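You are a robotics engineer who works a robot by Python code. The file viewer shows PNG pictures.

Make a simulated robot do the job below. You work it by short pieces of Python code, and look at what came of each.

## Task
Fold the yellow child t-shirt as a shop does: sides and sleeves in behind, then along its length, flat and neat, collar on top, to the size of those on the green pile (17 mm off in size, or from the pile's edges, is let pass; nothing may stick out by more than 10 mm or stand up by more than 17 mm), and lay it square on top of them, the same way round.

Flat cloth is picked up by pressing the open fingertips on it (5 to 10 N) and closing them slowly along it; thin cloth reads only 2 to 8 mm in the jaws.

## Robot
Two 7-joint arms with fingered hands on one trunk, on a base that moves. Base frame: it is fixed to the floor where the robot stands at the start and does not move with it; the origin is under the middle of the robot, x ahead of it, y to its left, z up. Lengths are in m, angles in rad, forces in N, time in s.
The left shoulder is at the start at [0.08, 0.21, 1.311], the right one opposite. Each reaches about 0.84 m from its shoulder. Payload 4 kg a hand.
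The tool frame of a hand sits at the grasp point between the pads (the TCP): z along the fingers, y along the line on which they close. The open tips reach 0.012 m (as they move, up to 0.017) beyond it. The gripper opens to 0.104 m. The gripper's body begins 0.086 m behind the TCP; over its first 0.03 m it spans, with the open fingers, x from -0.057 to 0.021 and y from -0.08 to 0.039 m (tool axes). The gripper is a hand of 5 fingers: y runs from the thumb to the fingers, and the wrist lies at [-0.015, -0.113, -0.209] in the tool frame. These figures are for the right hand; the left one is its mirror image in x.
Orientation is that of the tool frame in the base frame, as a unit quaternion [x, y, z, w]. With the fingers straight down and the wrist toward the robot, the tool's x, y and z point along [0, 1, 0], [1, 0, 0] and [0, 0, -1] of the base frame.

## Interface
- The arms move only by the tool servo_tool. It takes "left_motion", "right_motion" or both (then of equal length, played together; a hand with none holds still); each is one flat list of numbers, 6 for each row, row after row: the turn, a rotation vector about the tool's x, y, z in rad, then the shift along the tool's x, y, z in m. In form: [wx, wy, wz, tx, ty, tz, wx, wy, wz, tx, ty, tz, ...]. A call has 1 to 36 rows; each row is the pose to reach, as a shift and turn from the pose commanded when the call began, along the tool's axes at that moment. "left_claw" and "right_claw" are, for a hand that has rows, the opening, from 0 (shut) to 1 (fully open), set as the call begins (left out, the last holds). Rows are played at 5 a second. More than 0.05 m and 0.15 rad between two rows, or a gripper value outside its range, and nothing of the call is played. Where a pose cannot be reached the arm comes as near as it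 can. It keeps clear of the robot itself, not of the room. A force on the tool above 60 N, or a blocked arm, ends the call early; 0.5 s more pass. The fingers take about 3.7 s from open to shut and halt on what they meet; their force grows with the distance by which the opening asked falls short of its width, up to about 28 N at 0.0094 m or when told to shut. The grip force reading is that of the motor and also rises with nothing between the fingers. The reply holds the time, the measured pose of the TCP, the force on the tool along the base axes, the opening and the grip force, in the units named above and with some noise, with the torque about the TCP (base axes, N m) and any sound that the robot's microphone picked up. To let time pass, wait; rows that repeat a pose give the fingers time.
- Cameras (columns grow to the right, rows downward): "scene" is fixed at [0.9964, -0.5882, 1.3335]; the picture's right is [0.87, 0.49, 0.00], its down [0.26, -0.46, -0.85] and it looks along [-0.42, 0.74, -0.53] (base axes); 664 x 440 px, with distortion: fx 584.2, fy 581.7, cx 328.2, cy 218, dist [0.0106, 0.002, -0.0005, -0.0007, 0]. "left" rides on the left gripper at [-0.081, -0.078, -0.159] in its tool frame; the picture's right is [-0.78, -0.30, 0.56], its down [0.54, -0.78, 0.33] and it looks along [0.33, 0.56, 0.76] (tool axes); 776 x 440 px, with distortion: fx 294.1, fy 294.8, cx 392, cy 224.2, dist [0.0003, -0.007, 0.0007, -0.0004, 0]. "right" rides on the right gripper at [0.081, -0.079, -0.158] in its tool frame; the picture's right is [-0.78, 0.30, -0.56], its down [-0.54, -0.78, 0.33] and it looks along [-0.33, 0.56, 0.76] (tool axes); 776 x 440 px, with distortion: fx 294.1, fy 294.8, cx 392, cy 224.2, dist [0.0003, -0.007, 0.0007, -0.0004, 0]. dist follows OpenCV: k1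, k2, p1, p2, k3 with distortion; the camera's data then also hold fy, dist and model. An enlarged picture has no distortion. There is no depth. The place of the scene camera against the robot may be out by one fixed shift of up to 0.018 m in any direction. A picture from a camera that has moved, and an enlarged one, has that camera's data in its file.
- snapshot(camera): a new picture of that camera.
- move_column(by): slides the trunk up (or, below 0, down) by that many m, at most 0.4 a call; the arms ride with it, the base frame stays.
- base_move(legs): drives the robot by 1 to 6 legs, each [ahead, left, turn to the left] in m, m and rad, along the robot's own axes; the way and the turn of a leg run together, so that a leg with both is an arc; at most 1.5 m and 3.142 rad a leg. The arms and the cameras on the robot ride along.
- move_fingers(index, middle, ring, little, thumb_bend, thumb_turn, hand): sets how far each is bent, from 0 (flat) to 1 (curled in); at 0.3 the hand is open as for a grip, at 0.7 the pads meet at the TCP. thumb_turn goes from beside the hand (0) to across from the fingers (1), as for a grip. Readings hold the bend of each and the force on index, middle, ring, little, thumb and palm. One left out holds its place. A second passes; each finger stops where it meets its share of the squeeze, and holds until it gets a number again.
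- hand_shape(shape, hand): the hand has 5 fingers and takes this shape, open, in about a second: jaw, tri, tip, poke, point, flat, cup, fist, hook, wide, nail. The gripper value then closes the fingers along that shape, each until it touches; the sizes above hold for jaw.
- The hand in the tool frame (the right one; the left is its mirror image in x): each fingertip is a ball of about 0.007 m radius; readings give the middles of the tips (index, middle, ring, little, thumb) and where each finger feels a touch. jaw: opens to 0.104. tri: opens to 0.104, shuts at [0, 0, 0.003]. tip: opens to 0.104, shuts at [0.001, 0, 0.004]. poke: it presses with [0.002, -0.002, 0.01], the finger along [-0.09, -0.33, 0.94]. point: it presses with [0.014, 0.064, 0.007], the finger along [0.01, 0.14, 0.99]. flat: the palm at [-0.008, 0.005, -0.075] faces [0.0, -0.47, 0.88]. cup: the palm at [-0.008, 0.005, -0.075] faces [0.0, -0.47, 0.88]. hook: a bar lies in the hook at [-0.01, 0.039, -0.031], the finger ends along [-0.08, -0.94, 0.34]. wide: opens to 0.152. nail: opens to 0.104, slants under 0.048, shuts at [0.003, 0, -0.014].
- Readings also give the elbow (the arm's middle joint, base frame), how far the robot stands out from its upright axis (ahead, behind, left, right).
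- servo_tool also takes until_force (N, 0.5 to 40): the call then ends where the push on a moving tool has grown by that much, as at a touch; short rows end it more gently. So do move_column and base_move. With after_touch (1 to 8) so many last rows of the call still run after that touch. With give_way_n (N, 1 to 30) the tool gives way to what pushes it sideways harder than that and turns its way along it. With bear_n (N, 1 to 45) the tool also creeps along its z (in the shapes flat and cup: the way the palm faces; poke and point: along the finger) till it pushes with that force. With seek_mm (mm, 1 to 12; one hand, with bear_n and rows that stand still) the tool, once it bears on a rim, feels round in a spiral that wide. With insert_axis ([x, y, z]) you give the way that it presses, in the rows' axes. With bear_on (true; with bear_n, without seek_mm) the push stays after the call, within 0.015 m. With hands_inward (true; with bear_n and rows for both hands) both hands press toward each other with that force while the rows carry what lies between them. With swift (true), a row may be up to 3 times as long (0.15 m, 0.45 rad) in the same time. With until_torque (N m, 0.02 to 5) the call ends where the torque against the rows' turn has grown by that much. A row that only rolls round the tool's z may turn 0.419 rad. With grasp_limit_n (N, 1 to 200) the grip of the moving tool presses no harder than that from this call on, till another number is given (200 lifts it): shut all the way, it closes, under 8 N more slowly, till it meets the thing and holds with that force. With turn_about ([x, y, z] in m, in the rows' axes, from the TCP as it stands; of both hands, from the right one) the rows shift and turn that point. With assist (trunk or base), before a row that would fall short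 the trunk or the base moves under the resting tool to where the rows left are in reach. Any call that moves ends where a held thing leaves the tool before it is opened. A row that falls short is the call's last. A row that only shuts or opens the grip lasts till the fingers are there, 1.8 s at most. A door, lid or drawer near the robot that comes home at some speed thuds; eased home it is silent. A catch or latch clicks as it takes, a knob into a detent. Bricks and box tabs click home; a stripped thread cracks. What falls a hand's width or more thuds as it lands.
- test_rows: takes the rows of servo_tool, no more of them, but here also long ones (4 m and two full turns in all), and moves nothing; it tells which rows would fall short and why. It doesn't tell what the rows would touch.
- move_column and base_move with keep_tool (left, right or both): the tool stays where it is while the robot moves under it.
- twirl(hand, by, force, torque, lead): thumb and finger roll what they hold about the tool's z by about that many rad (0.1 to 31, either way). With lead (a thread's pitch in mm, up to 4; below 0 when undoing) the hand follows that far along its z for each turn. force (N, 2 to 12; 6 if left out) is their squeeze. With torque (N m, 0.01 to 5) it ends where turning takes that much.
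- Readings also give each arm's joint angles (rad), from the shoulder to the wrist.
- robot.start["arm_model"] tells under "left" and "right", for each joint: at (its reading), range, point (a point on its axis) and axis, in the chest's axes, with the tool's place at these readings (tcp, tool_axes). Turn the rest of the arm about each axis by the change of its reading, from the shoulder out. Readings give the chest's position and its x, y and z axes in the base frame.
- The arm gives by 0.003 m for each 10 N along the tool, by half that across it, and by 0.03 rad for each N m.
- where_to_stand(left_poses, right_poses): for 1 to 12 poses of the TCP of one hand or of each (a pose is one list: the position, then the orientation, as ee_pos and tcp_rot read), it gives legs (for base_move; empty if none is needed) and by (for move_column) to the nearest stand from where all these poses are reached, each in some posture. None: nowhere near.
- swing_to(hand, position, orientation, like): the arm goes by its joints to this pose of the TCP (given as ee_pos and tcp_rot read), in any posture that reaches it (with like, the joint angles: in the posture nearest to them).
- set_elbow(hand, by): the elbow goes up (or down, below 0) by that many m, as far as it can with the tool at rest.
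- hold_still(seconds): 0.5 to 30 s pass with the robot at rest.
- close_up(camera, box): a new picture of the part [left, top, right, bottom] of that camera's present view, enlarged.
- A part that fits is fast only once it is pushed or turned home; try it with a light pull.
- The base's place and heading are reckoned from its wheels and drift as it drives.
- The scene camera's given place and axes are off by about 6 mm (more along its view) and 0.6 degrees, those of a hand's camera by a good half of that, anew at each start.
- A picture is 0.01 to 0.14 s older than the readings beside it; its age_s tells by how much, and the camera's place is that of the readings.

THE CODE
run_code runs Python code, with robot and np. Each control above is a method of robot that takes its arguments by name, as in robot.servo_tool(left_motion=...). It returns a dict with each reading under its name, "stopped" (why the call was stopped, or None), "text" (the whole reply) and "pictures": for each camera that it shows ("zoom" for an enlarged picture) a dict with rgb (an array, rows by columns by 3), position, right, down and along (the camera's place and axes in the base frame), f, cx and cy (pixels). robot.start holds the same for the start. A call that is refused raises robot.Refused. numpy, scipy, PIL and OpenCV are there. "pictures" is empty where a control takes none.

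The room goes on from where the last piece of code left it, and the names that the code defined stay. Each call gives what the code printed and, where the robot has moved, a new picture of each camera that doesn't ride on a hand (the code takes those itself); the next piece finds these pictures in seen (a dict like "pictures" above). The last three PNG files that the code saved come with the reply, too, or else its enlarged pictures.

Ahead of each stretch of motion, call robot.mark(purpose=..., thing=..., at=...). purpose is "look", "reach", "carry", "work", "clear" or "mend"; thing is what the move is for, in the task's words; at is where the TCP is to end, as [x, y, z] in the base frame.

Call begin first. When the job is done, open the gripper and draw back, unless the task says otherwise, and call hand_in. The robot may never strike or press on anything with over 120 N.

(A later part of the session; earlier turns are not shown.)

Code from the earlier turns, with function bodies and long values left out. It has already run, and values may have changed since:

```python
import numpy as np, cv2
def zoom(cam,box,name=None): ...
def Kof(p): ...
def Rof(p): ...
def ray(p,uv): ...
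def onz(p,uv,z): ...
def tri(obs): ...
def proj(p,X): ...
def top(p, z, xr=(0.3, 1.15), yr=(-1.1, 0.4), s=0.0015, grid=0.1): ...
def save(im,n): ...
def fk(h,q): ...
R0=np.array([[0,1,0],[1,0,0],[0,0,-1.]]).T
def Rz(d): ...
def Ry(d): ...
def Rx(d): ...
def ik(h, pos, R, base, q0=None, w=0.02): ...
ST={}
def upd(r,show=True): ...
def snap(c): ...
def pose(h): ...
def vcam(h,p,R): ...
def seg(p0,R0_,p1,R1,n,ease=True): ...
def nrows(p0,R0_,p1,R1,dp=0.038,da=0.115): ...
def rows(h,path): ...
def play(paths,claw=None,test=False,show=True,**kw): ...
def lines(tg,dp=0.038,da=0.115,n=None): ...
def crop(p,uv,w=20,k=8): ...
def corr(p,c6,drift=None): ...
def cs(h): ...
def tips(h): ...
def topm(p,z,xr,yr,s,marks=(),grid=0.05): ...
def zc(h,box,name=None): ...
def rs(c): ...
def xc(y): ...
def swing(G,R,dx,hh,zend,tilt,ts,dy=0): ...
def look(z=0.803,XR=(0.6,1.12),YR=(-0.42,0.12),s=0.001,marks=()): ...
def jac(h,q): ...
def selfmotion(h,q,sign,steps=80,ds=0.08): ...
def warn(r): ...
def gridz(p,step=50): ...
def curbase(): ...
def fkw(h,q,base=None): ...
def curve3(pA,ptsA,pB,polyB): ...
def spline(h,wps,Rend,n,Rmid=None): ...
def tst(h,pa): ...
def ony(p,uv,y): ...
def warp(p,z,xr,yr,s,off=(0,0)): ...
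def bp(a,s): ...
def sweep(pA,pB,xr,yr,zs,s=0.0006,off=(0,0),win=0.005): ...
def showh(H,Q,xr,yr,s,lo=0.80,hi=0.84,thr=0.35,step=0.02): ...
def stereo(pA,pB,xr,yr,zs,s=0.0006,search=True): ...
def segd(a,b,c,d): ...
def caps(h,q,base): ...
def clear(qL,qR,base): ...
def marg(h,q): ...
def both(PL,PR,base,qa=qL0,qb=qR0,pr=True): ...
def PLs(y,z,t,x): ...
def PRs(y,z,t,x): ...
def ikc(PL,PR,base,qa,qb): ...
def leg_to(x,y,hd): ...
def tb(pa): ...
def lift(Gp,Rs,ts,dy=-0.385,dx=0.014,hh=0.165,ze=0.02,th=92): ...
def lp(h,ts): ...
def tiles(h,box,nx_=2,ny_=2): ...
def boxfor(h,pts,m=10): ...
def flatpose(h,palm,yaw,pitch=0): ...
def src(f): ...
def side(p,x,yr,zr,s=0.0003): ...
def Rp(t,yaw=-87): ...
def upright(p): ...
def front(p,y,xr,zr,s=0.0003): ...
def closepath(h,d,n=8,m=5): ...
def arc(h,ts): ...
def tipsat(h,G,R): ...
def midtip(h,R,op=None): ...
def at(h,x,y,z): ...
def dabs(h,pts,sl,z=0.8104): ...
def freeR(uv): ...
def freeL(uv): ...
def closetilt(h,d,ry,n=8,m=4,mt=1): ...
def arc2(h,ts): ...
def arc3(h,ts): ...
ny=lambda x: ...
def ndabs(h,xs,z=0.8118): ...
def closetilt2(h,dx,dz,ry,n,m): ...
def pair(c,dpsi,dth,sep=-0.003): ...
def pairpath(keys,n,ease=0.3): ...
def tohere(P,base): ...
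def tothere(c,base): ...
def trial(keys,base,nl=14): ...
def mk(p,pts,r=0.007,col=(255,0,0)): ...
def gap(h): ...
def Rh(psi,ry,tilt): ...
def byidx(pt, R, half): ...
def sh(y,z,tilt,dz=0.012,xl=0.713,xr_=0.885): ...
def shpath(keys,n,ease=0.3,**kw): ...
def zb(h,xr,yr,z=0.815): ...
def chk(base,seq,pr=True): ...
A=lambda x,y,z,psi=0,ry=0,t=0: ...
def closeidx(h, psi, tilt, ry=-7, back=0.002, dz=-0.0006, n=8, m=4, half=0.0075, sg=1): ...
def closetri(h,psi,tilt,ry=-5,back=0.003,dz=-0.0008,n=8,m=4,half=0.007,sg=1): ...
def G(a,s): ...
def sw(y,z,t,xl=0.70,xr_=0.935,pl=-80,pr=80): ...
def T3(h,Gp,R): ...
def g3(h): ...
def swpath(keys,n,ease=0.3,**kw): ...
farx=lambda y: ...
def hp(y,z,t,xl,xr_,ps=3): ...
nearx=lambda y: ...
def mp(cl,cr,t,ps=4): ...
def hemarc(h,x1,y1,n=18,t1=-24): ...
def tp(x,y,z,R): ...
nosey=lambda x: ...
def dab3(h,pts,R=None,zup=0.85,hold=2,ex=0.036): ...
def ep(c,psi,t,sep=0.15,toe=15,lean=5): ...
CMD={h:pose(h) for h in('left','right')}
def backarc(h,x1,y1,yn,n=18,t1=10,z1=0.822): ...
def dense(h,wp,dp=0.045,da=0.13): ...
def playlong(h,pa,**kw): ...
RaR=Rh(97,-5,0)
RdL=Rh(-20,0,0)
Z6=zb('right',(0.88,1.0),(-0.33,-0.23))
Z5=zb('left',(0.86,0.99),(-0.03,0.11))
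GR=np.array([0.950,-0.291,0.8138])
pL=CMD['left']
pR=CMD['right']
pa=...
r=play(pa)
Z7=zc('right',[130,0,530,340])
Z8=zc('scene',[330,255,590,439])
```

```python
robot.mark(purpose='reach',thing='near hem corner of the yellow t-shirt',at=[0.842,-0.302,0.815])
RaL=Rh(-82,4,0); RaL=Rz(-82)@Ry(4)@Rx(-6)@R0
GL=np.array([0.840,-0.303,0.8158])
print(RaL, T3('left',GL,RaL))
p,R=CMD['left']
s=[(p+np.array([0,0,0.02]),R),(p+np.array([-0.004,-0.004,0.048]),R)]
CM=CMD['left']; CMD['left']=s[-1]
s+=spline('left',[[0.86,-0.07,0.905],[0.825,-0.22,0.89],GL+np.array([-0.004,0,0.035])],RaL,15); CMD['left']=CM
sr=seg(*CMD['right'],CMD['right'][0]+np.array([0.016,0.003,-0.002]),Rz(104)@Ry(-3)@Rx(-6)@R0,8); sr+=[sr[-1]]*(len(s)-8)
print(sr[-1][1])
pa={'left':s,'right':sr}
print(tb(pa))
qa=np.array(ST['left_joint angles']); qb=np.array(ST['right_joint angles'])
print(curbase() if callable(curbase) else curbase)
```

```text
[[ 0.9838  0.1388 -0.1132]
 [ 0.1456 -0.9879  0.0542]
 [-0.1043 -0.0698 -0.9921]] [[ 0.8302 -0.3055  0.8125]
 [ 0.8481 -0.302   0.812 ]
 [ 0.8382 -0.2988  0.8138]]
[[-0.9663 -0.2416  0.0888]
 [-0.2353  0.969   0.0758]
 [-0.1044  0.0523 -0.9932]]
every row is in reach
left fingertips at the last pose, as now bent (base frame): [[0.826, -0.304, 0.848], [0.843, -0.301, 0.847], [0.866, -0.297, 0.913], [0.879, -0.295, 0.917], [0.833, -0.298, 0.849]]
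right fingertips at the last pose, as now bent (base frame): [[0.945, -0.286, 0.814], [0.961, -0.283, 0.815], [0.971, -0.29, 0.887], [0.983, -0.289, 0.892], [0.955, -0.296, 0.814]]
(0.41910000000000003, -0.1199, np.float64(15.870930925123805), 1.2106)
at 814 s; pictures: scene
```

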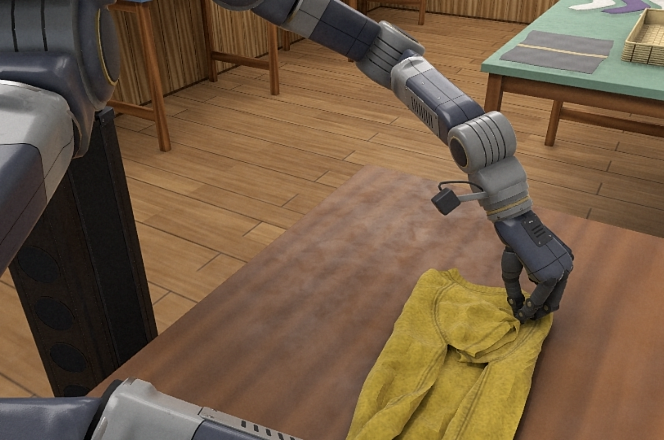

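```python
RaL=Rh(-82,4,5); RhR=Rh(103,-3,6)
print(RaL[:,2],RhR[:,2])
p,R=CMD['left']
s=[(p+np.array([0,0,0.02]),R),(p+np.array([-0.004,-0.004,0.048]),R)]
CM=CMD['left']; CMD['left']=s[-1]
s+=spline('left',[[0.86,-0.07,0.905],[0.825,-0.22,0.89],GL+np.array([-0.004,0,0.035])],RaL,15); CMD['left']=CM
sr=seg(*CMD['right'],CMD['right'][0]+np.array([0.016,0.003,-0.001]),RhR,8); sr+=[sr[-1]]*(len(s)-8)
pa={'left':s,'right':sr}
print(tb(pa)); print(chk(curbase(),[(s[-1],sr[-1]),((GL,RaL),sr[-1])]))
```

```text
[ 0.0766  0.0809 -0.9938] [-0.1136  0.0272 -0.9932]
every row is in reach
left fingertips at the last pose, as now bent (base frame): [[0.827, -0.304, 0.846], [0.843, -0.301, 0.849], [0.854, -0.299, 0.918], [0.865, -0.297, 0.924], [0.834, -0.298, 0.849]]
right fingertips at the last pose, as now bent (base frame): [[0.944, -0.286, 0.816], [0.96, -0.283, 0.814], [0.985, -0.287, 0.882], [0.997, -0.286, 0.885], [0.954, -0.296, 0.815]]
[(np.float64(0.0), np.float64(0.51), np.float64(0.038)), (np.float64(0.0), np.float64(0.5), np.float64(0.04))]
at 814 s; pictures: scene
```

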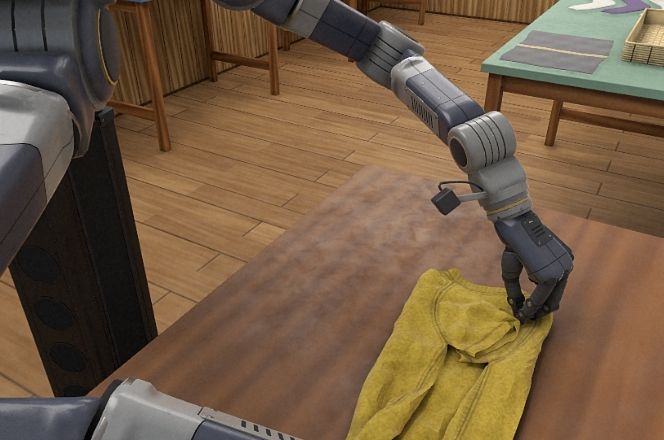

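```python
r=play({h:v[:3] for h,v in pa.items()},show=False)
r=play({h:v[3:] for h,v in pa.items()},claw={'left':0.33}); warn(r); print(g3('right'))
Z5=zb('left',(0.79,0.91),(-0.345,-0.24)); save(mk(Z5,T3('left',GL,RaL)),'a.png'); print(T3('left',GL,RaL))
pr=cs('right'); save(mk(pr,T3('left',GL,RaL)),'b.png')
```

```text
t 818.2 stopped: None
  left [0.8349, -0.3025, 0.8501] F [-0.1, 0.3, 0.9] open 0.0324 grip 0.0 elbow [0.717, 0.078, 1.101] ff [0.0, 0.0, 0.0, 0.1, 0.0, 0.0]
  right [0.9527, -0.2876, 0.82] F [0.3, 0.0, -0.3] open 0.0 grip 14.5 elbow [0.751, -0.508, 1.122] ff [0.0, 0.0, 0.1, 0.1, 0.1, 0.0]
   left off target [-0.0011  0.0005 -0.0007] 0.002
   right off target [ 0.0002 -0.0002  0.0006] 0.008
[]
[0.0136 0.0135 0.0109]
[[ 0.8348 -0.3271  0.8087]
 [ 0.8525 -0.3262  0.8111]
 [ 0.8375 -0.2784  0.8133]]
at 818 s; pictures: scene, a.png, b.png
```

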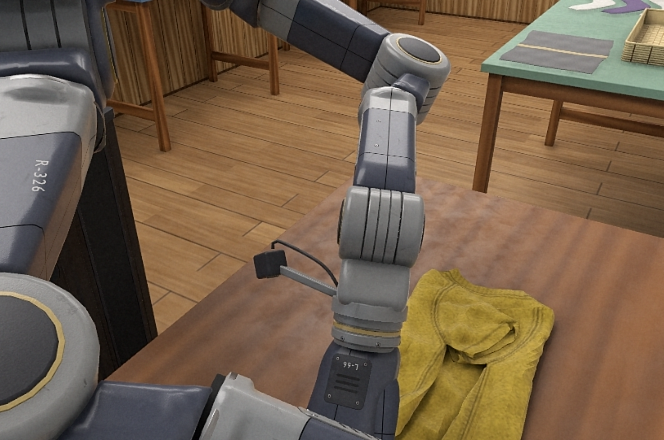

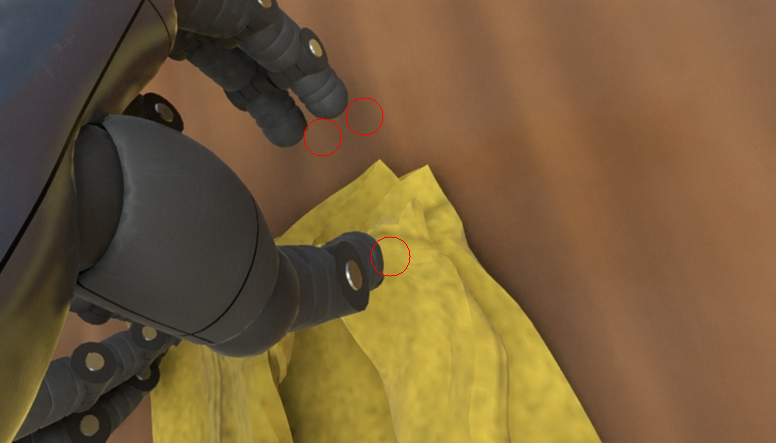

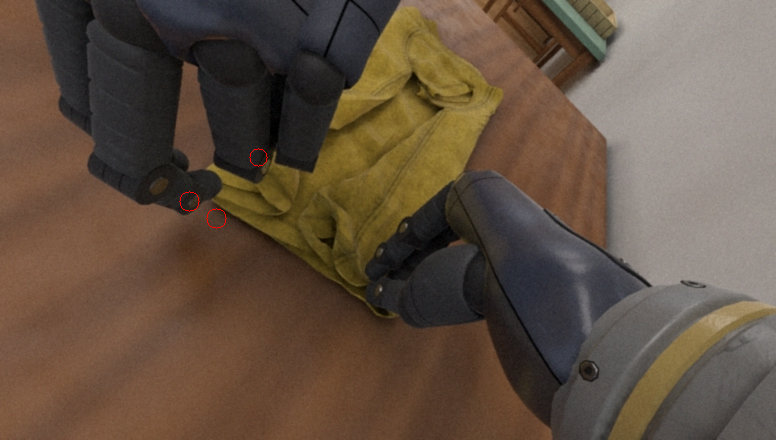

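```python
RaL=Rh(-84,4,2); GL=np.array([0.8435,-0.3005,0.8152])
r=play({'left':spline('left',[GL+np.array([-0.001,0,0.015]),GL],RaL,4)},show=False)
print(tips('left')[[0,1,4]],ST['left_force'])
save(zb('left',(0.79,0.91),(-0.345,-0.24))['rgb'],'a.png')
r=play({'left':closetri('left',-84,2,ry=3,back=0.006,dz=-0.001,n=9,m=5,sg=-1)},claw={'left':0},grasp_limit_n=14); warn(r)
print(g3('left'),g3('right'),tips('left')[[0,1,4]])
save(zb('left',(0.79,0.91),(-0.345,-0.24))['rgb'],'b.png'); save(cs('right')['rgb'],'c.png')
```

```text
[[ 0.8375 -0.3248  0.8097]
 [ 0.8554 -0.3245  0.8112]
 [ 0.8411 -0.2756  0.8154]] [-1.6, 0.2, 5.4]
t 821.7 stopped: None
  left [0.8432, -0.2896, 0.8168] F [0.2, -1.9, 6.6] open 0.0 grip 14.2 elbow [0.709, 0.081, 1.082] ff [0.1, 0.0, 0.0, 0.0, 0.1, 0.0]
  right [0.9526, -0.2879, 0.8199] F [0.3, 0.0, -0.4] open 0.0 grip 13.8 elbow [0.751, -0.508, 1.122] ff [0.0, 0.0, 0.0, 0.0, 0.1, 0.1]
   left off target [ 0.0008 -0.0008  0.0015] 0.006
[]
[0.0138 0.0152 0.0128] [0.0136 0.0135 0.0109] [[ 0.8356 -0.2907  0.8124]
 [ 0.8492 -0.2918  0.8128]
 [ 0.8419 -0.2785  0.8139]]
at 822 s; pictures: scene, a.png, b.png, c.png
```

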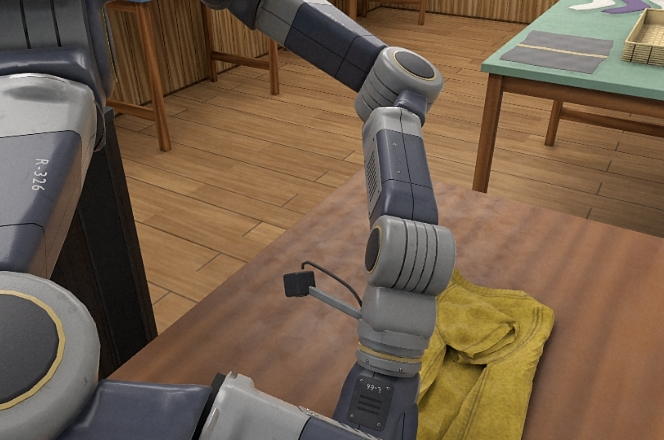

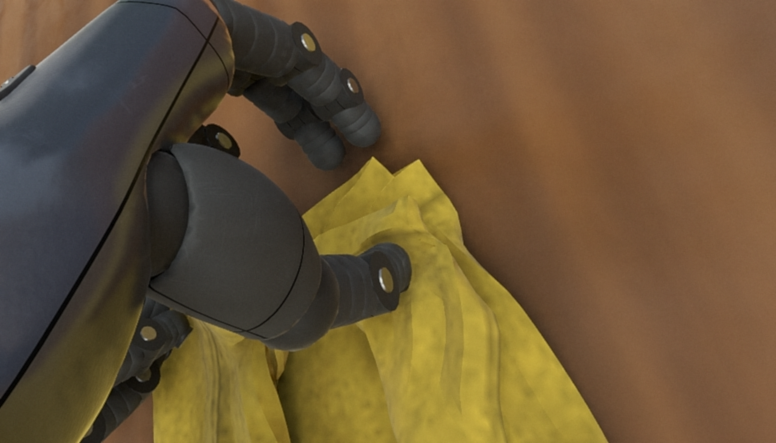

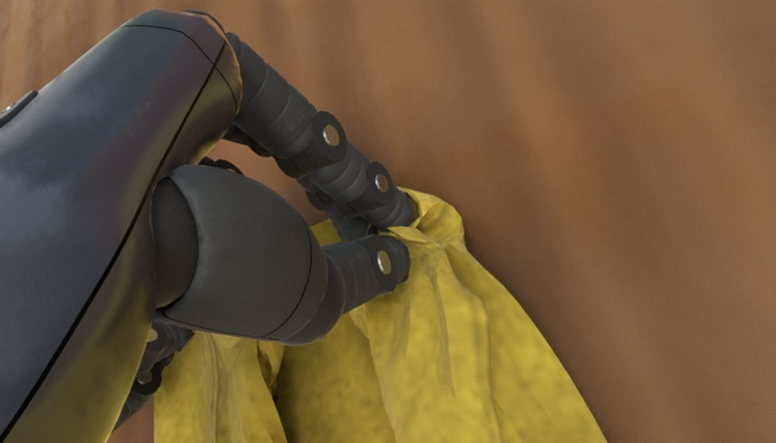

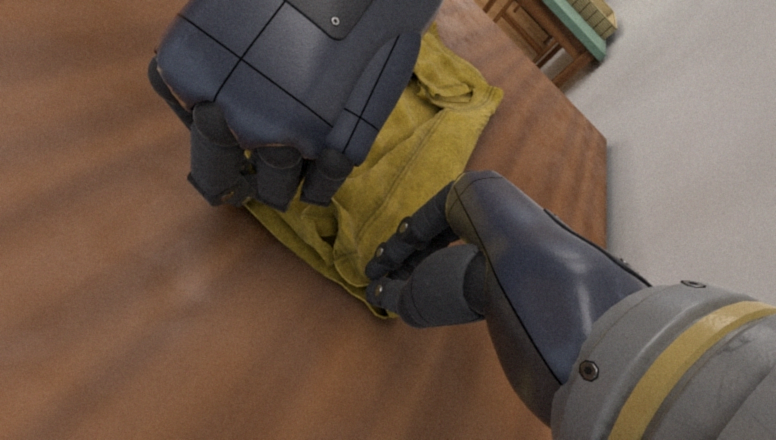

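```python
robot.mark(purpose='work',thing='yellow t-shirt, fold along its length',at=[0.805,0.045,0.838])
tg={'left':(np.array([0.835,-0.277,0.858]),Rh(-84,2,4)),'right':(np.array([0.953,-0.280,0.858]),Rh(100,-2,5))}
r=play(lines(tg,n=4)); warn(r); print(g3('left'),g3('right'))
save(zc('left',[240,200,600,439])['rgb'],'a.png'); save(zc('right',[120,100,460,400])['rgb'],'b.png')
Z8=zc('scene',[380,255,590,380]); save(top(Z8,0.81,(0.74,1.01),(-0.05,0.15),0.0004,0.02),'c.png')
```

```text
t 823.2 stopped: None
  left [0.834, -0.276, 0.8556] F [-0.5, -1.4, -0.2] open 0.0 grip 13.9 elbow [0.715, 0.112, 1.096] ff [0.1, 0.1, 0.1, 0.0, 0.0, 0.0]
  right [0.9529, -0.2801, 0.858] F [1.5, 0.1, -0.1] open 0.0 grip 13.8 elbow [0.744, -0.521, 1.139] ff [0.0, 0.0, 0.0, 0.0, 0.1, 0.0]
   left off target [-0.001   0.001  -0.0024] 0.01
   right off target [-0.0001 -0.0001  0.    ] 0.007
[]
[0.016  0.0155 0.014 ] [0.0136 0.0135 0.0109]
at 823 s; pictures: scene, a.png, b.png, c.png
```

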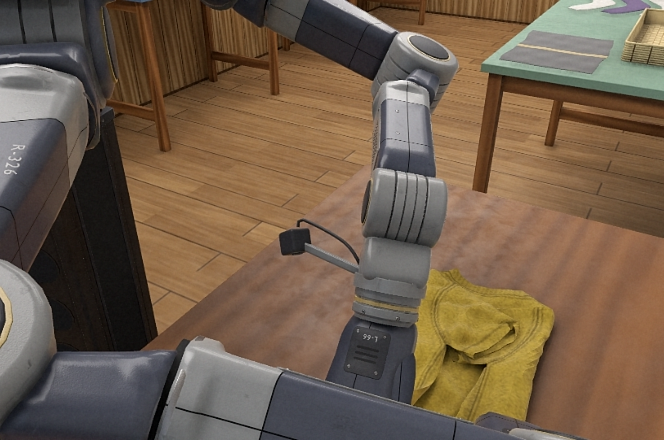

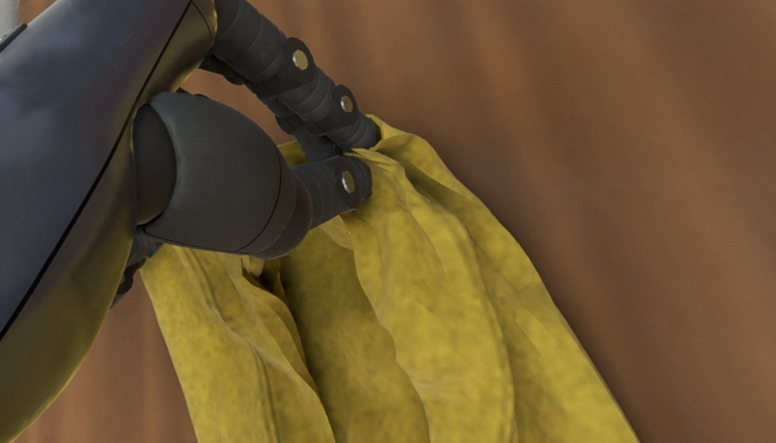

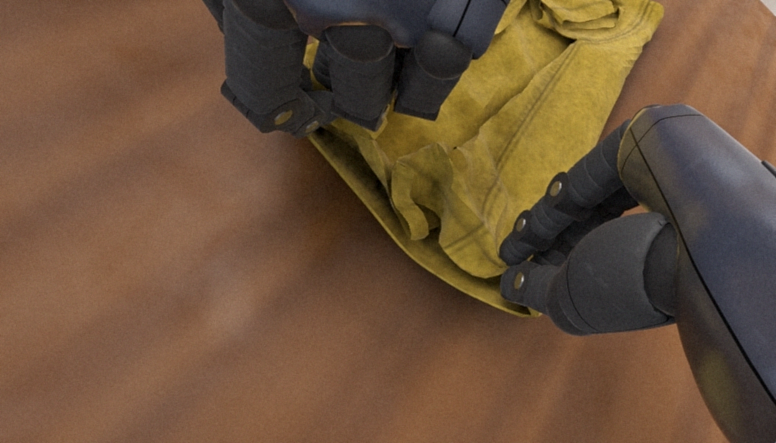

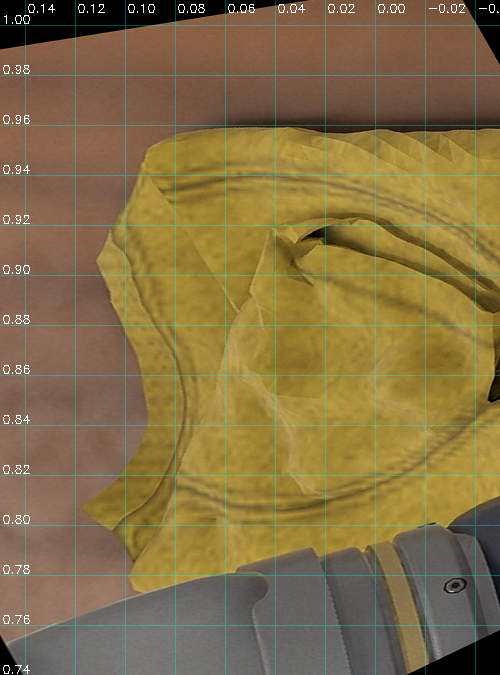

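```python
def foldarc(h,x1,y1,Rend,n=18,z1=0.845):
    p,R=CMD[h]; y0=p[1]-0.008; r=(y1-y0)/2; yc=y0+r; w=[]
    for a,k in((48,0.95),(90,0.90),(128,0.93),(153,0.97)):
        y=yc-k*r*np.cos(np.radians(a)); z=0.817+k*r*np.sin(np.radians(a))
        w.append([p[0]+(x1-p[0])*(y-p[1])/(y1-p[1]),y,z])
    w.append([x1,y1,z1]); return spline(h,w,Rend,n)
pa={'left':foldarc('left',0.806,0.046,Rx(-22)@Rh(-85,0,3)),'right':foldarc('right',0.925,0.068,Rx(-22)@Rh(99,0,5))}
print(tb(pa)); print(chk(curbase(),[(pa['left'][i],pa['right'][i]) for i in(3,7,11,14,17)]))
```

```text
every row is in reach
left fingertips at the last pose, as now bent (base frame): [[0.799, 0.042, 0.843], [0.813, 0.042, 0.842], [0.827, 0.077, 0.905], [0.839, 0.082, 0.91], [0.806, 0.055, 0.838]]
right fingertips at the last pose, as now bent (base frame): [[0.918, 0.069, 0.841], [0.934, 0.069, 0.838], [0.956, 0.093, 0.904], [0.969, 0.095, 0.906], [0.927, 0.058, 0.845]]
[(np.float64(0.0), np.float64(0.54), np.float64(0.043)), (np.float64(0.0), np.float64(0.55), np.float64(0.042)), (np.float64(0.0), np.float64(0.58), np.float64(0.042)), (np.float64(0.0), np.float64(0.61), np.float64(0.042)), (np.float64(0.0), np.float64(0.56), np.float64(0.043))]
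at 823 s; pictures: scene
```

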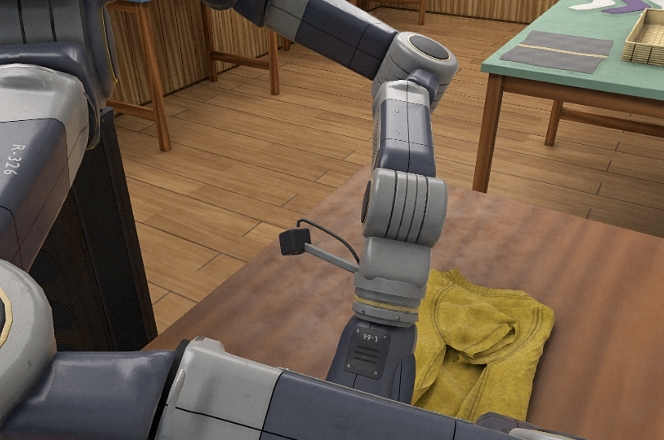

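```python
r=play(pa); warn(r); print(g3('left'),g3('right'))
Z5=zb('left',(0.74,0.98),(-0.14,0.13)); Z7=zb('right',(0.74,0.98),(-0.05,0.14)); Z8=zb('scene',(0.72,1.0),(-0.15,0.16))
save(Z5['rgb'],'a.png'); save(Z7['rgb'],'b.png'); save(Z8['rgb'],'c.png')
```

```text
t 828.0 stopped: None
  left [0.8067, 0.0466, 0.8456] F [-1.8, -1.3, 0.8] open 0.0 grip 13.9 elbow [0.508, 0.308, 1.001] ff [0.0, 0.1, 0.0, 0.1, 0.1, 0.1]
  right [0.9255, 0.0692, 0.8453] F [1.2, 0.7, 1.7] open 0.0 grip 13.9 elbow [0.836, -0.207, 1.1689] ff [0.0, 0.0, 0.0, 0.0, 0.1, 0.1]
   left off target [0.0007 0.0006 0.0006] 0.006
   right off target [0.0005 0.0012 0.0003] 0.004
[]
[0.016  0.0155 0.014 ] [0.0136 0.0135 0.0109]
at 828 s; pictures: scene, a.png, b.png, c.png
```

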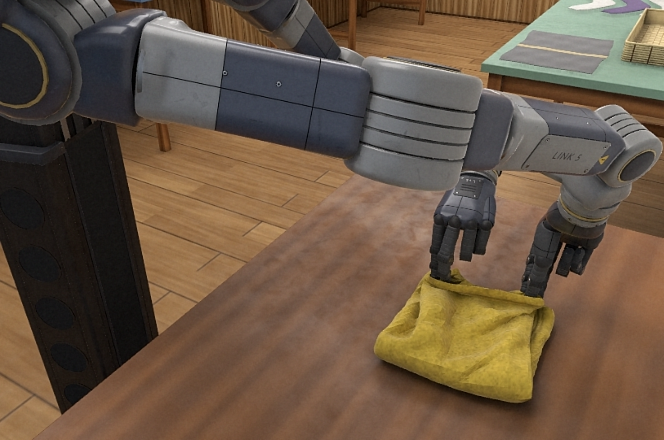

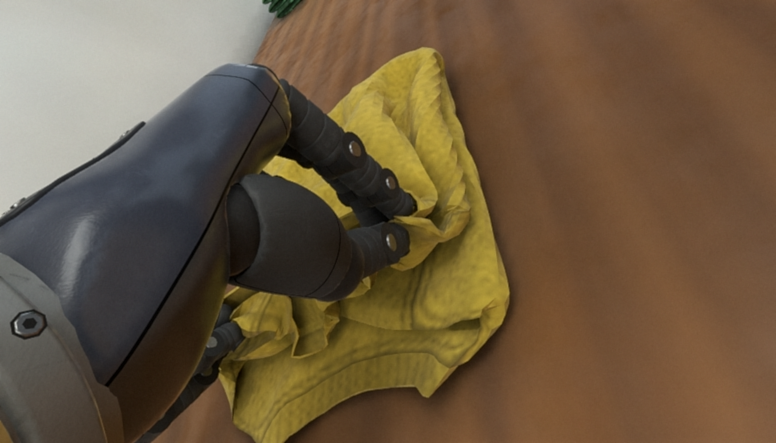

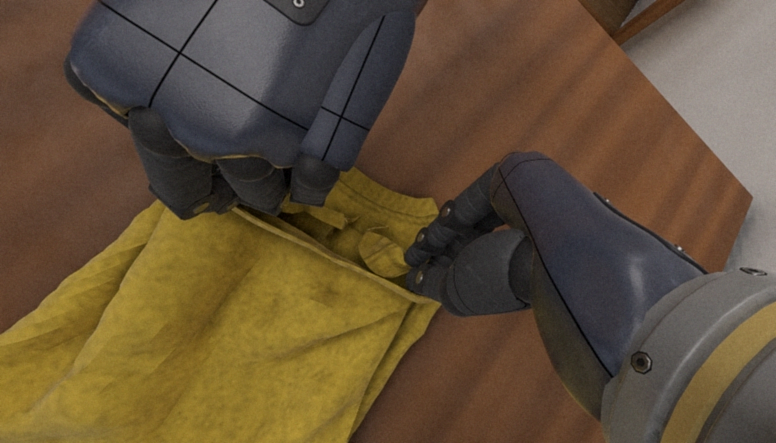

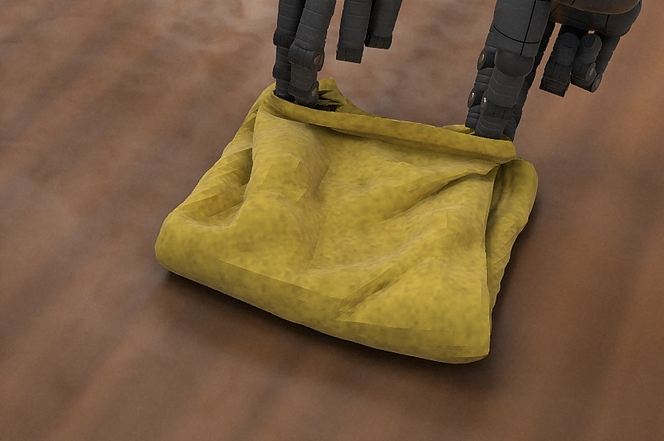

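```python
for uv,z in(((157,255),0.818),((170,273),0.81),((320,332),0.81),((480,363),0.81),((490,345),0.818)): print(uv,onz(Z8,uv,z))
print('nose near corner',tri([(Z8,(158,240)),(Z5,(432,47))]))
print('tips',onz(Z5,(427,397),0.807),onz(Z5,(262,443),0.807),onz(Z5,(507,305),0.807))
save(np.vstack([top(Z5,0.812,(0.74,1.0),(-0.16,0.14),0.0005,0.02),top(Z8,0.812,(0.74,1.0),(-0.16,0.14),0.0005,0.02)]),'a.png')
print(Z5['position'])
```

```text
(157, 255) [ 0.78  -0.11   0.818]
(170, 273) [ 0.7896 -0.1119  0.81  ]
(320, 332) [ 0.8802 -0.1111  0.81  ]
(480, 363) [ 0.9617 -0.0893  0.81  ]
(490, 345) [ 0.9639 -0.082   0.818 ]
nose near corner (array([ 0.7758, -0.1043,  0.8236]), [0.0017, 0.0017])
tips [0.8102 0.1114 0.807 ] [0.9103 0.1124 0.807 ] [0.769  0.0868 0.807 ]
[0.7055 0.1689 0.9602]
at 828 s; pictures: a.png
```

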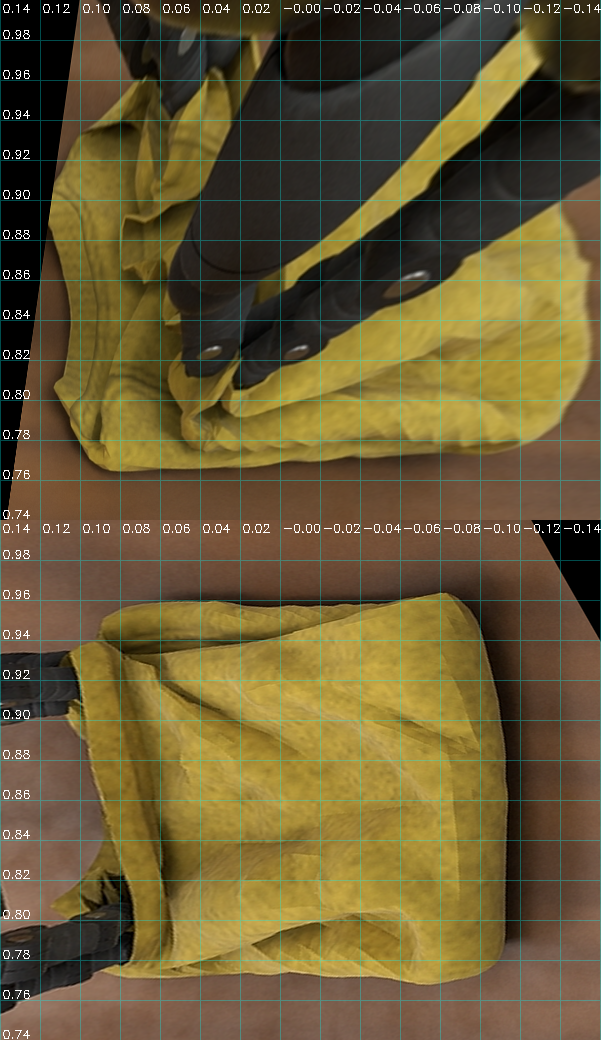

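```python
pa=lines({'left':(np.array([0.801,0.067,0.832]),CMD['left'][1]),'right':(np.array([0.928,0.071,0.832]),CMD['right'][1])},n=4)
r=play(pa,show=False); print(g3('left'),g3('right'),ST['left_force'],ST['right_force'])
robot.mark(purpose='clear',thing='hem of the yellow t-shirt',at=[0.77,0.13,0.95])
pa={}
for h,end in(('left',(np.array([0.745,0.15,0.965]),Rh(-30,3,0))),('right',(np.array([0.965,0.05,0.92]),Rh(92,0,0)))):
    p,R=CMD[h]; u=-R[:,2]
    s=[(p+np.array([0,0.005,-0.003]),R),(p+np.array([0,0.011,-0.006]),R),(p+np.array([0,0.014,-0.006]),R),(p+np.array([0,0.016,-0.004])+u*0.018,R),(p+np.array([0,0.016,-0.004])+u*0.048,R)]
    s+=seg(*s[-1],*end,11); pa[h]=s
print(tb(pa))
r=play(pa,claw={'left':0.2,'right':0.2}); warn(r)
Z5=zb('left',(0.74,0.98),(-0.14,0.13)); Z7=zb('right',(0.74,0.98),(-0.10,0.14)); Z8=zb('scene',(0.72,1.0),(-0.15,0.16))
save(Z5['rgb'],'a.png'); save(Z7['rgb'],'b.png'); save(Z8['rgb'],'c.png')
```

```text
[0.016  0.0155 0.014 ] [0.0136 0.0135 0.0109] [-1.9, -3.4, 1.8] [0.7, 0.7, 2.3]
every row is in reach
left fingertips at the last pose, as now bent (base frame): [[0.742, 0.142, 0.961], [0.75, 0.153, 0.96], [0.756, 0.171, 1.031], [0.761, 0.182, 1.037], [0.735, 0.155, 0.962]]
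right fingertips at the last pose, as now bent (base frame): [[0.958, 0.052, 0.916], [0.974, 0.052, 0.915], [0.99, 0.047, 0.986], [1.003, 0.046, 0.99], [0.966, 0.041, 0.916]]
t 833.9 stopped: None
  left [0.7442, 0.1497, 0.9651] F [-0.1, -0.9, 1.1] open 0.023 grip 0.1 elbow [0.428, 0.379, 1.088] ff [0.1, 0.0, 0.0, 0.1, 0.1, 0.1]
  right [0.9655, 0.0496, 0.9203] F [0.2, 2.3, 0.8] open 0.0211 grip 0.0 elbow [0.852, -0.328, 1.192] ff [0.0, 0.0, 0.0, 0.1, 0.0, 0.0]
   left off target [-0.0008 -0.0003  0.0001] 0.009
   right off target [ 0.0005 -0.0004  0.0003] 0.006
[]
at 834 s; pictures: scene, a.png, b.png, c.png
```

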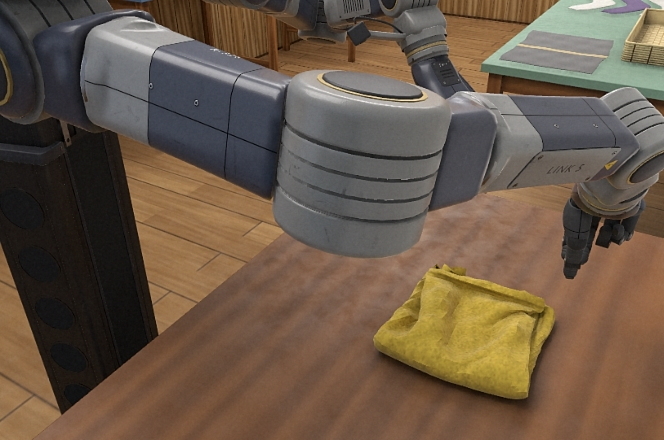

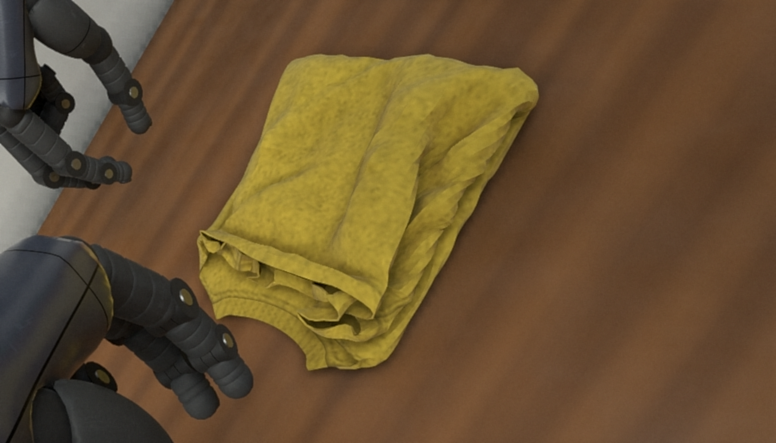

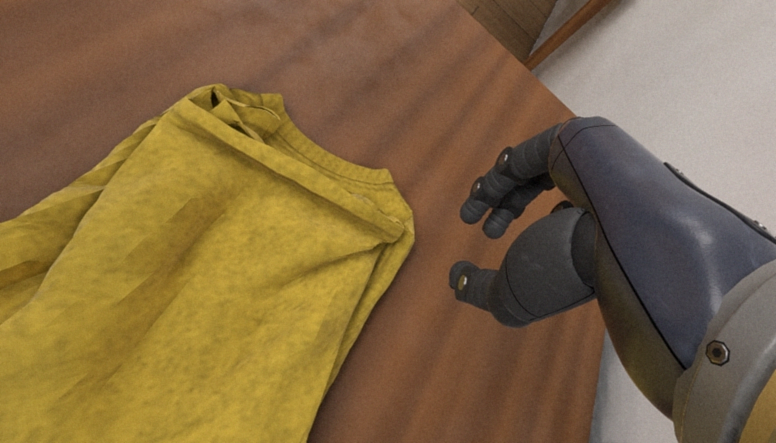

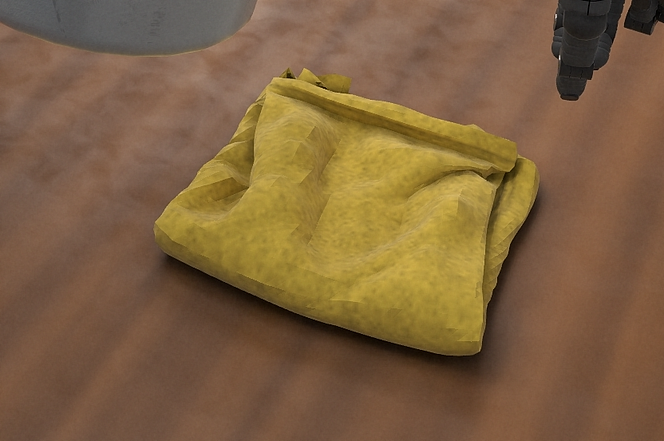

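```python
xr,yr=(0.74,1.0),(-0.14,0.14)
save(np.hstack([top(Z5,0.815,xr,yr,0.0005,0.02),top(Z8,0.815,xr,yr,0.0005,0.02)]),'a.png')
print('near nose',tri([(Z8,(156,228)),(Z5,(537,88))]),'hem near',tri([(Z8,(273,79)),(Z5,(381,296))]),'hem far',tri([(Z8,(517,146)),(Z5,(201,232))]))
print(Z5['position'])
```

```text
near nose (array([ 0.7685, -0.0932,  0.8199]), [0.0022, 0.0022]) hem near (array([0.78  , 0.0604, 0.8341]), [0.0029, 0.0029]) hem far (array([0.9398, 0.0717, 0.833 ]), [0.0019, 0.0019])
[0.6377 0.1108 1.1246]
at 834 s; pictures: a.png
```

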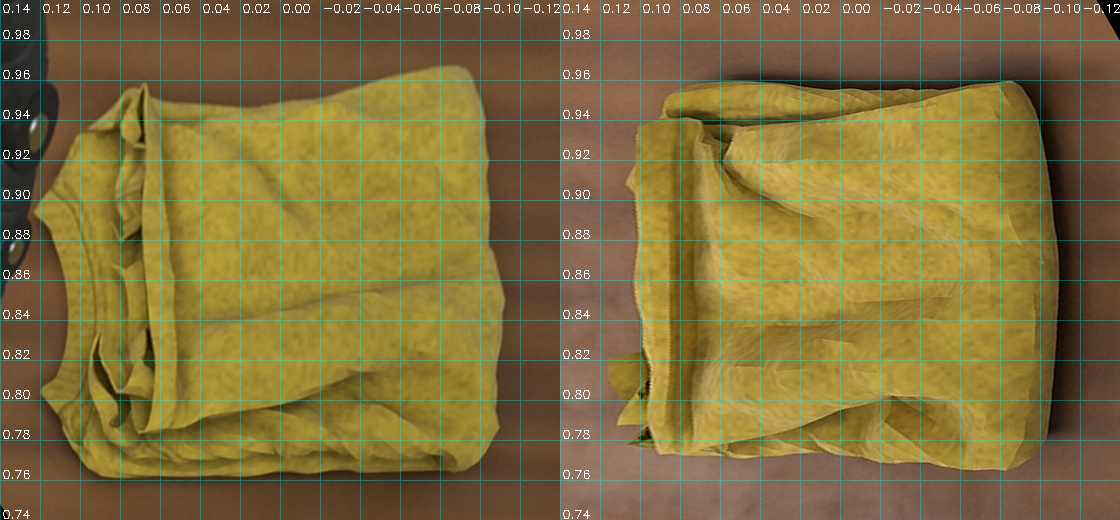

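```python
robot.mark(purpose='look',thing='folded yellow t-shirt',at=[0.775,0.205,0.965])
ZA=Z5
r=play(lines({'left':(np.array([0.78,0.20,0.965]),Rh(-25,3,0))}),show=False)
ZB=zb('left',(0.74,0.98),(-0.14,0.13))
xr,yr=(0.74,0.99),(-0.13,0.14)
H,Q,C=stereo(ZA,ZB,xr,yr,np.arange(0.798,0.86,0.001),s=0.0004)
save(np.hstack([showh(H,Q,xr,yr,0.0004,hi=0.85),top(ZB,0.825,xr,yr,0.0004,0.02)]),'a.png'); save(ZB['rgb'],'b.png')
```

```text
offset 0.0 [0.113 0.127 0.148 0.197 0.331 0.519 0.48  0.32  0.243 0.215 0.203] dv 0.20124484916260402
at 835 s; pictures: scene, a.png, b.png
```

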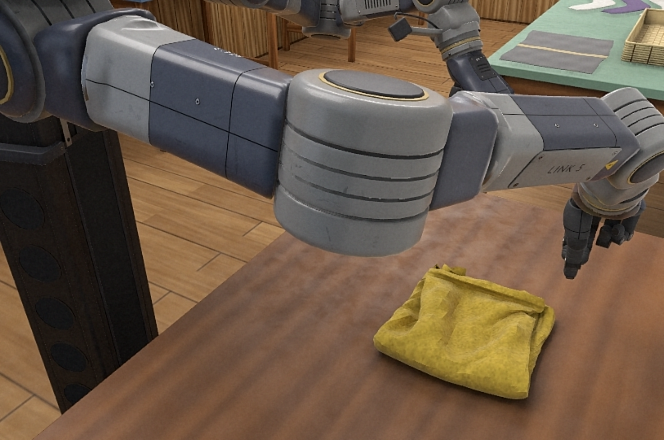

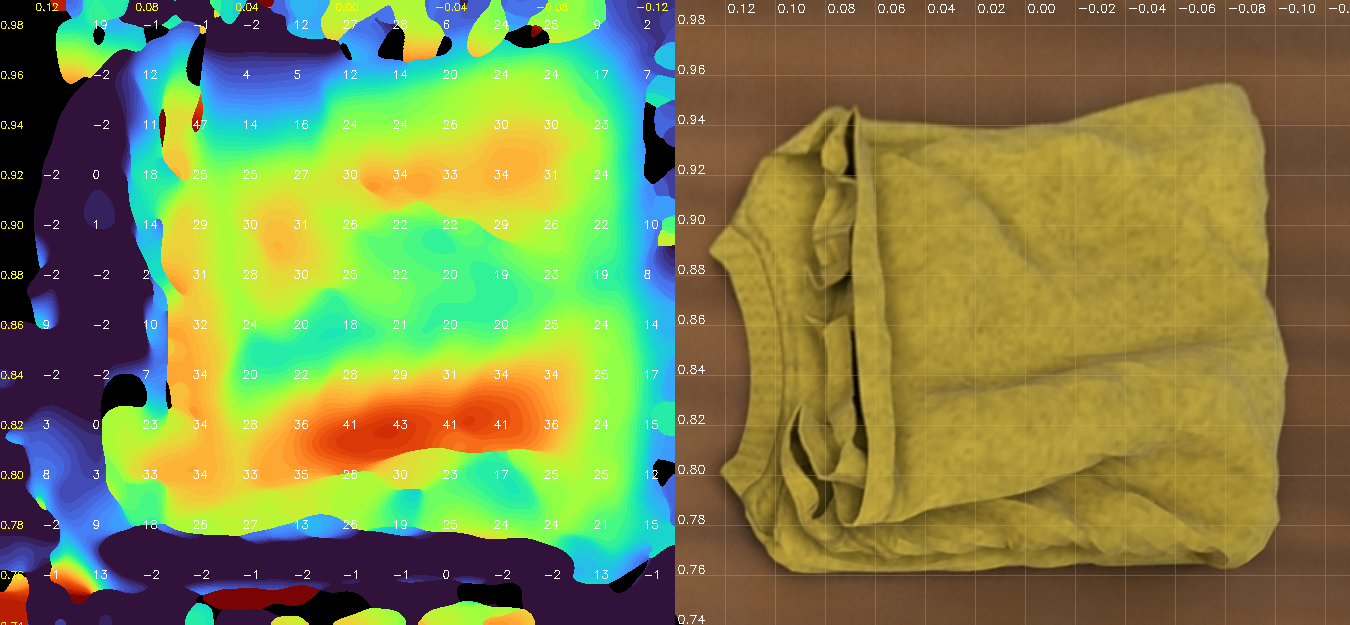

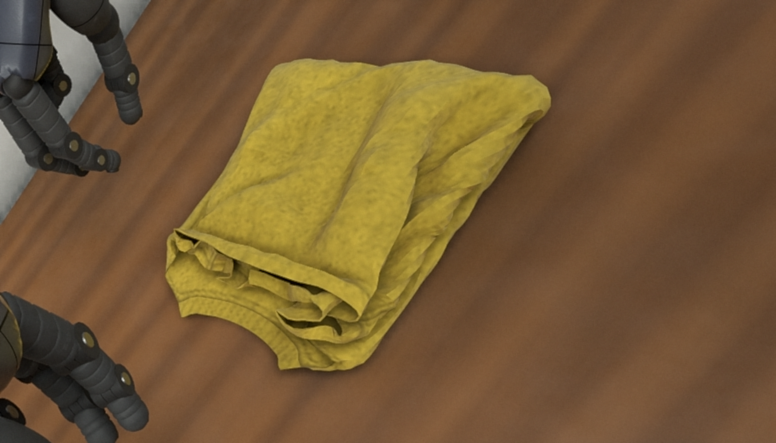

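```python
PALM=np.array([-0.008,0.005,-0.075])
def palm(x,y,z,psi,t=-26,roll=0,h='right'):
    R=Rh(psi,t,roll); o=PALM*np.array([1 if h=='right' else -1,1,1]); return (np.array([x,y,z])-R@o,R)
for psi in(90,70,45,0):
    for x in(0.825,0.91):
        tg=palm(x,-0.045,0.815,psi)
        t=tb({'right':seg(*CMD['right'],*tg,16)}); print(psi,x,t.split('\n')[0][:200])
print([k for k in robot.start['arm_model']['right']] if isinstance(robot.start['arm_model']['right'],dict) else robot.start['arm_model']['right'])
print(ST['right_joint angles'])
```

```text
90 0.825 every row is in reach
90 0.91 every row is in reach
70 0.825 every row is in reach
70 0.91 every row is in reach
45 0.825 every row is in reach
45 0.91 every row is in reach
0 0.825 every row is in reach
0 0.91 every row is in reach
['at', 'range', 'point', 'axis', 'slides', 'tcp', 'tool_axes']
[0.305, 1.496, -1.763, 1.07, 2.032, -0.852, -0.764]
at 835 s; pictures: scene
```

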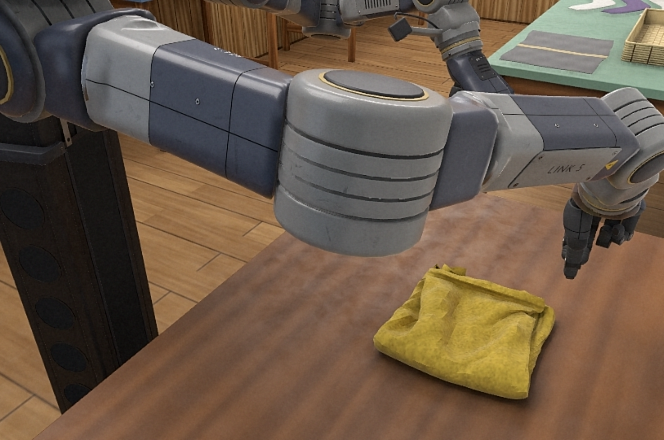

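```python
robot.mark(purpose='work',thing='folded yellow t-shirt, press flat',at=[float(v) for v in palm(0.83,-0.045,0.815,90)[0]])
r=upd(robot.hand_shape(shape='flat',hand='right'),False); CMD={h:pose(h) for h in('left','right')}
T=np.array(ST['right_fingertips']); n_=np.array([0,-0.47,0.883]); f_=np.array([0,0.883,0.47])
print(np.c_[T[:,0],(T-PALM)@f_,(T-PALM)@n_].round(4))
tg=palm(0.828,-0.045,0.89,90)
r=play(lines({'right':tg})); warn(r)
print(ST['right_joint angles']); print(tips('right'))
save(cs('left')['rgb'],'a.png'); save(cs('right')['rgb'],'b.png')
print(cs('right')['position'])
```

```text
[[ 0.0103  0.1023  0.0072]
 [-0.0112  0.1132  0.0087]
 [-0.0324  0.102   0.0127]
 [-0.0546  0.0766  0.0135]
 [ 0.0458  0.0566  0.0034]]
t 837.1 stopped: None
  left [0.78, 0.1991, 0.9652] F [-0.9, -0.9, 1.0] open 0.023 grip 0.1 elbow [0.434, 0.382, 1.096] ff [0.1, 0.0, 0.0, 0.0, 0.1, 0.1]
  right [0.8195, -0.0159, 0.8207] F [-0.4, 0.2, 1.8] open 0.0 grip 0.1 elbow [0.715, -0.478, 1.031] ff [0.1, 0.0, 0.1, 0.0, 0.0, 0.0]
   right off target [-0.0005  0.0007  0.0003] 0.005
[]
[1.033, 0.904, -1.974, 1.613, 1.948, -0.468, -1.274]
[[0.8076 0.0593 0.8845]
 [0.8289 0.0713 0.8847]
 [0.8521 0.0601 0.885 ]
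 [0.8741 0.0353 0.8867]
 [0.779  0.0137 0.8876]]
[ 0.7396 -0.1614  0.9301]
at 837 s; pictures: scene, a.png, b.png
```

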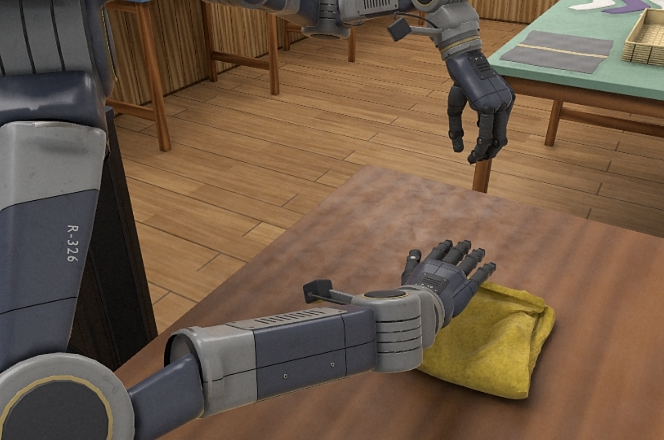

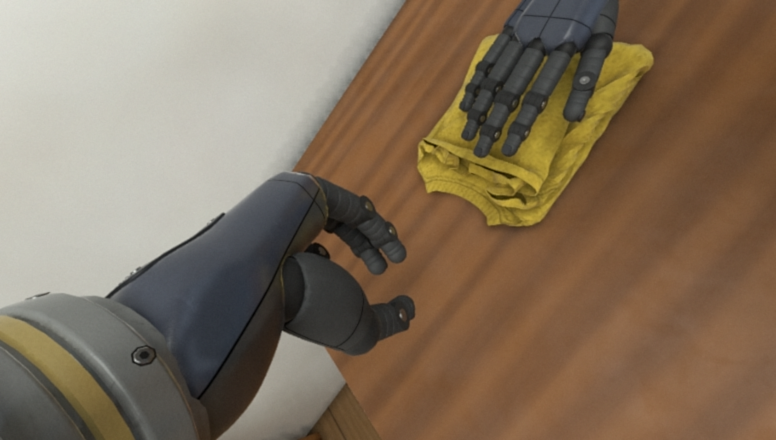

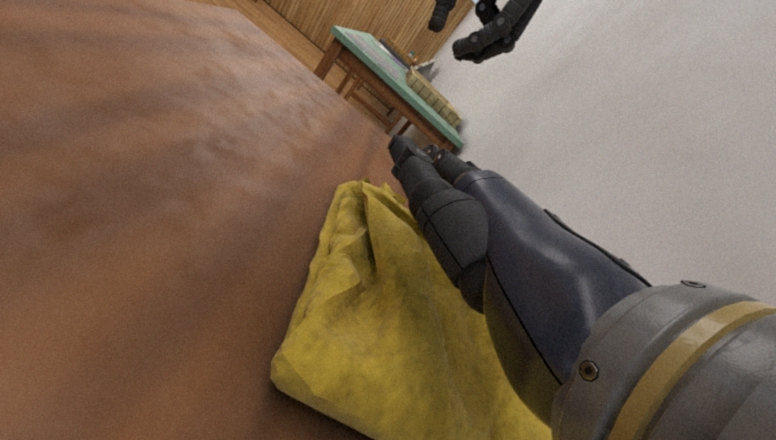

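```python
pa=dense('right',[palm(0.833,-0.058,0.858,90),palm(0.834,-0.052,0.842,90),palm(0.834,-0.046,0.830,90)])
r=play({'right':pa},show=False); print(ST['right_force'])
r=play({'right':seg(*CMD['right'],*palm(0.834,-0.046,0.813,90),4,ease=False)},until_force=14); warn(r)
print(tips('right'), CMD['right'][0]+CMD['right'][1]@PALM, ST['right_finger forces'])
save(zb('left',(0.72,0.98),(-0.24,0.13))['rgb'],'a.png'); save(cs('right')['rgb'],'b.png')
```

```text
[0.6, 0.5, 3.4]
t 839.6 stopped: None
  left [0.7797, 0.1986, 0.9653] F [-0.1, -0.2, 1.4] open 0.023 grip 0.1 elbow [0.435, 0.382, 1.095] ff [0.0, 0.0, 0.0, 0.0, 0.0, 0.1]
  right [0.8259, -0.0168, 0.7483] F [-2.4, -0.7, 13.2] open 0.0 grip 0.2 elbow [0.68, -0.448, 0.982] ff [0.1, 0.0, 0.1, 0.0, 0.0, 0.0]
   right off target [-0.0001  0.0008  0.0049] 0.014
[]
[[0.8149 0.0584 0.8165]
 [0.8362 0.0694 0.8146]
 [0.8599 0.0599 0.8138]
 [0.8816 0.0335 0.8154]
 [0.7842 0.0123 0.8155]] [ 0.8341 -0.0461  0.8175] [0.1, 0.0, 0.1, 0.0, 0.0, 0.0]
at 840 s; pictures: scene, a.png, b.png
```

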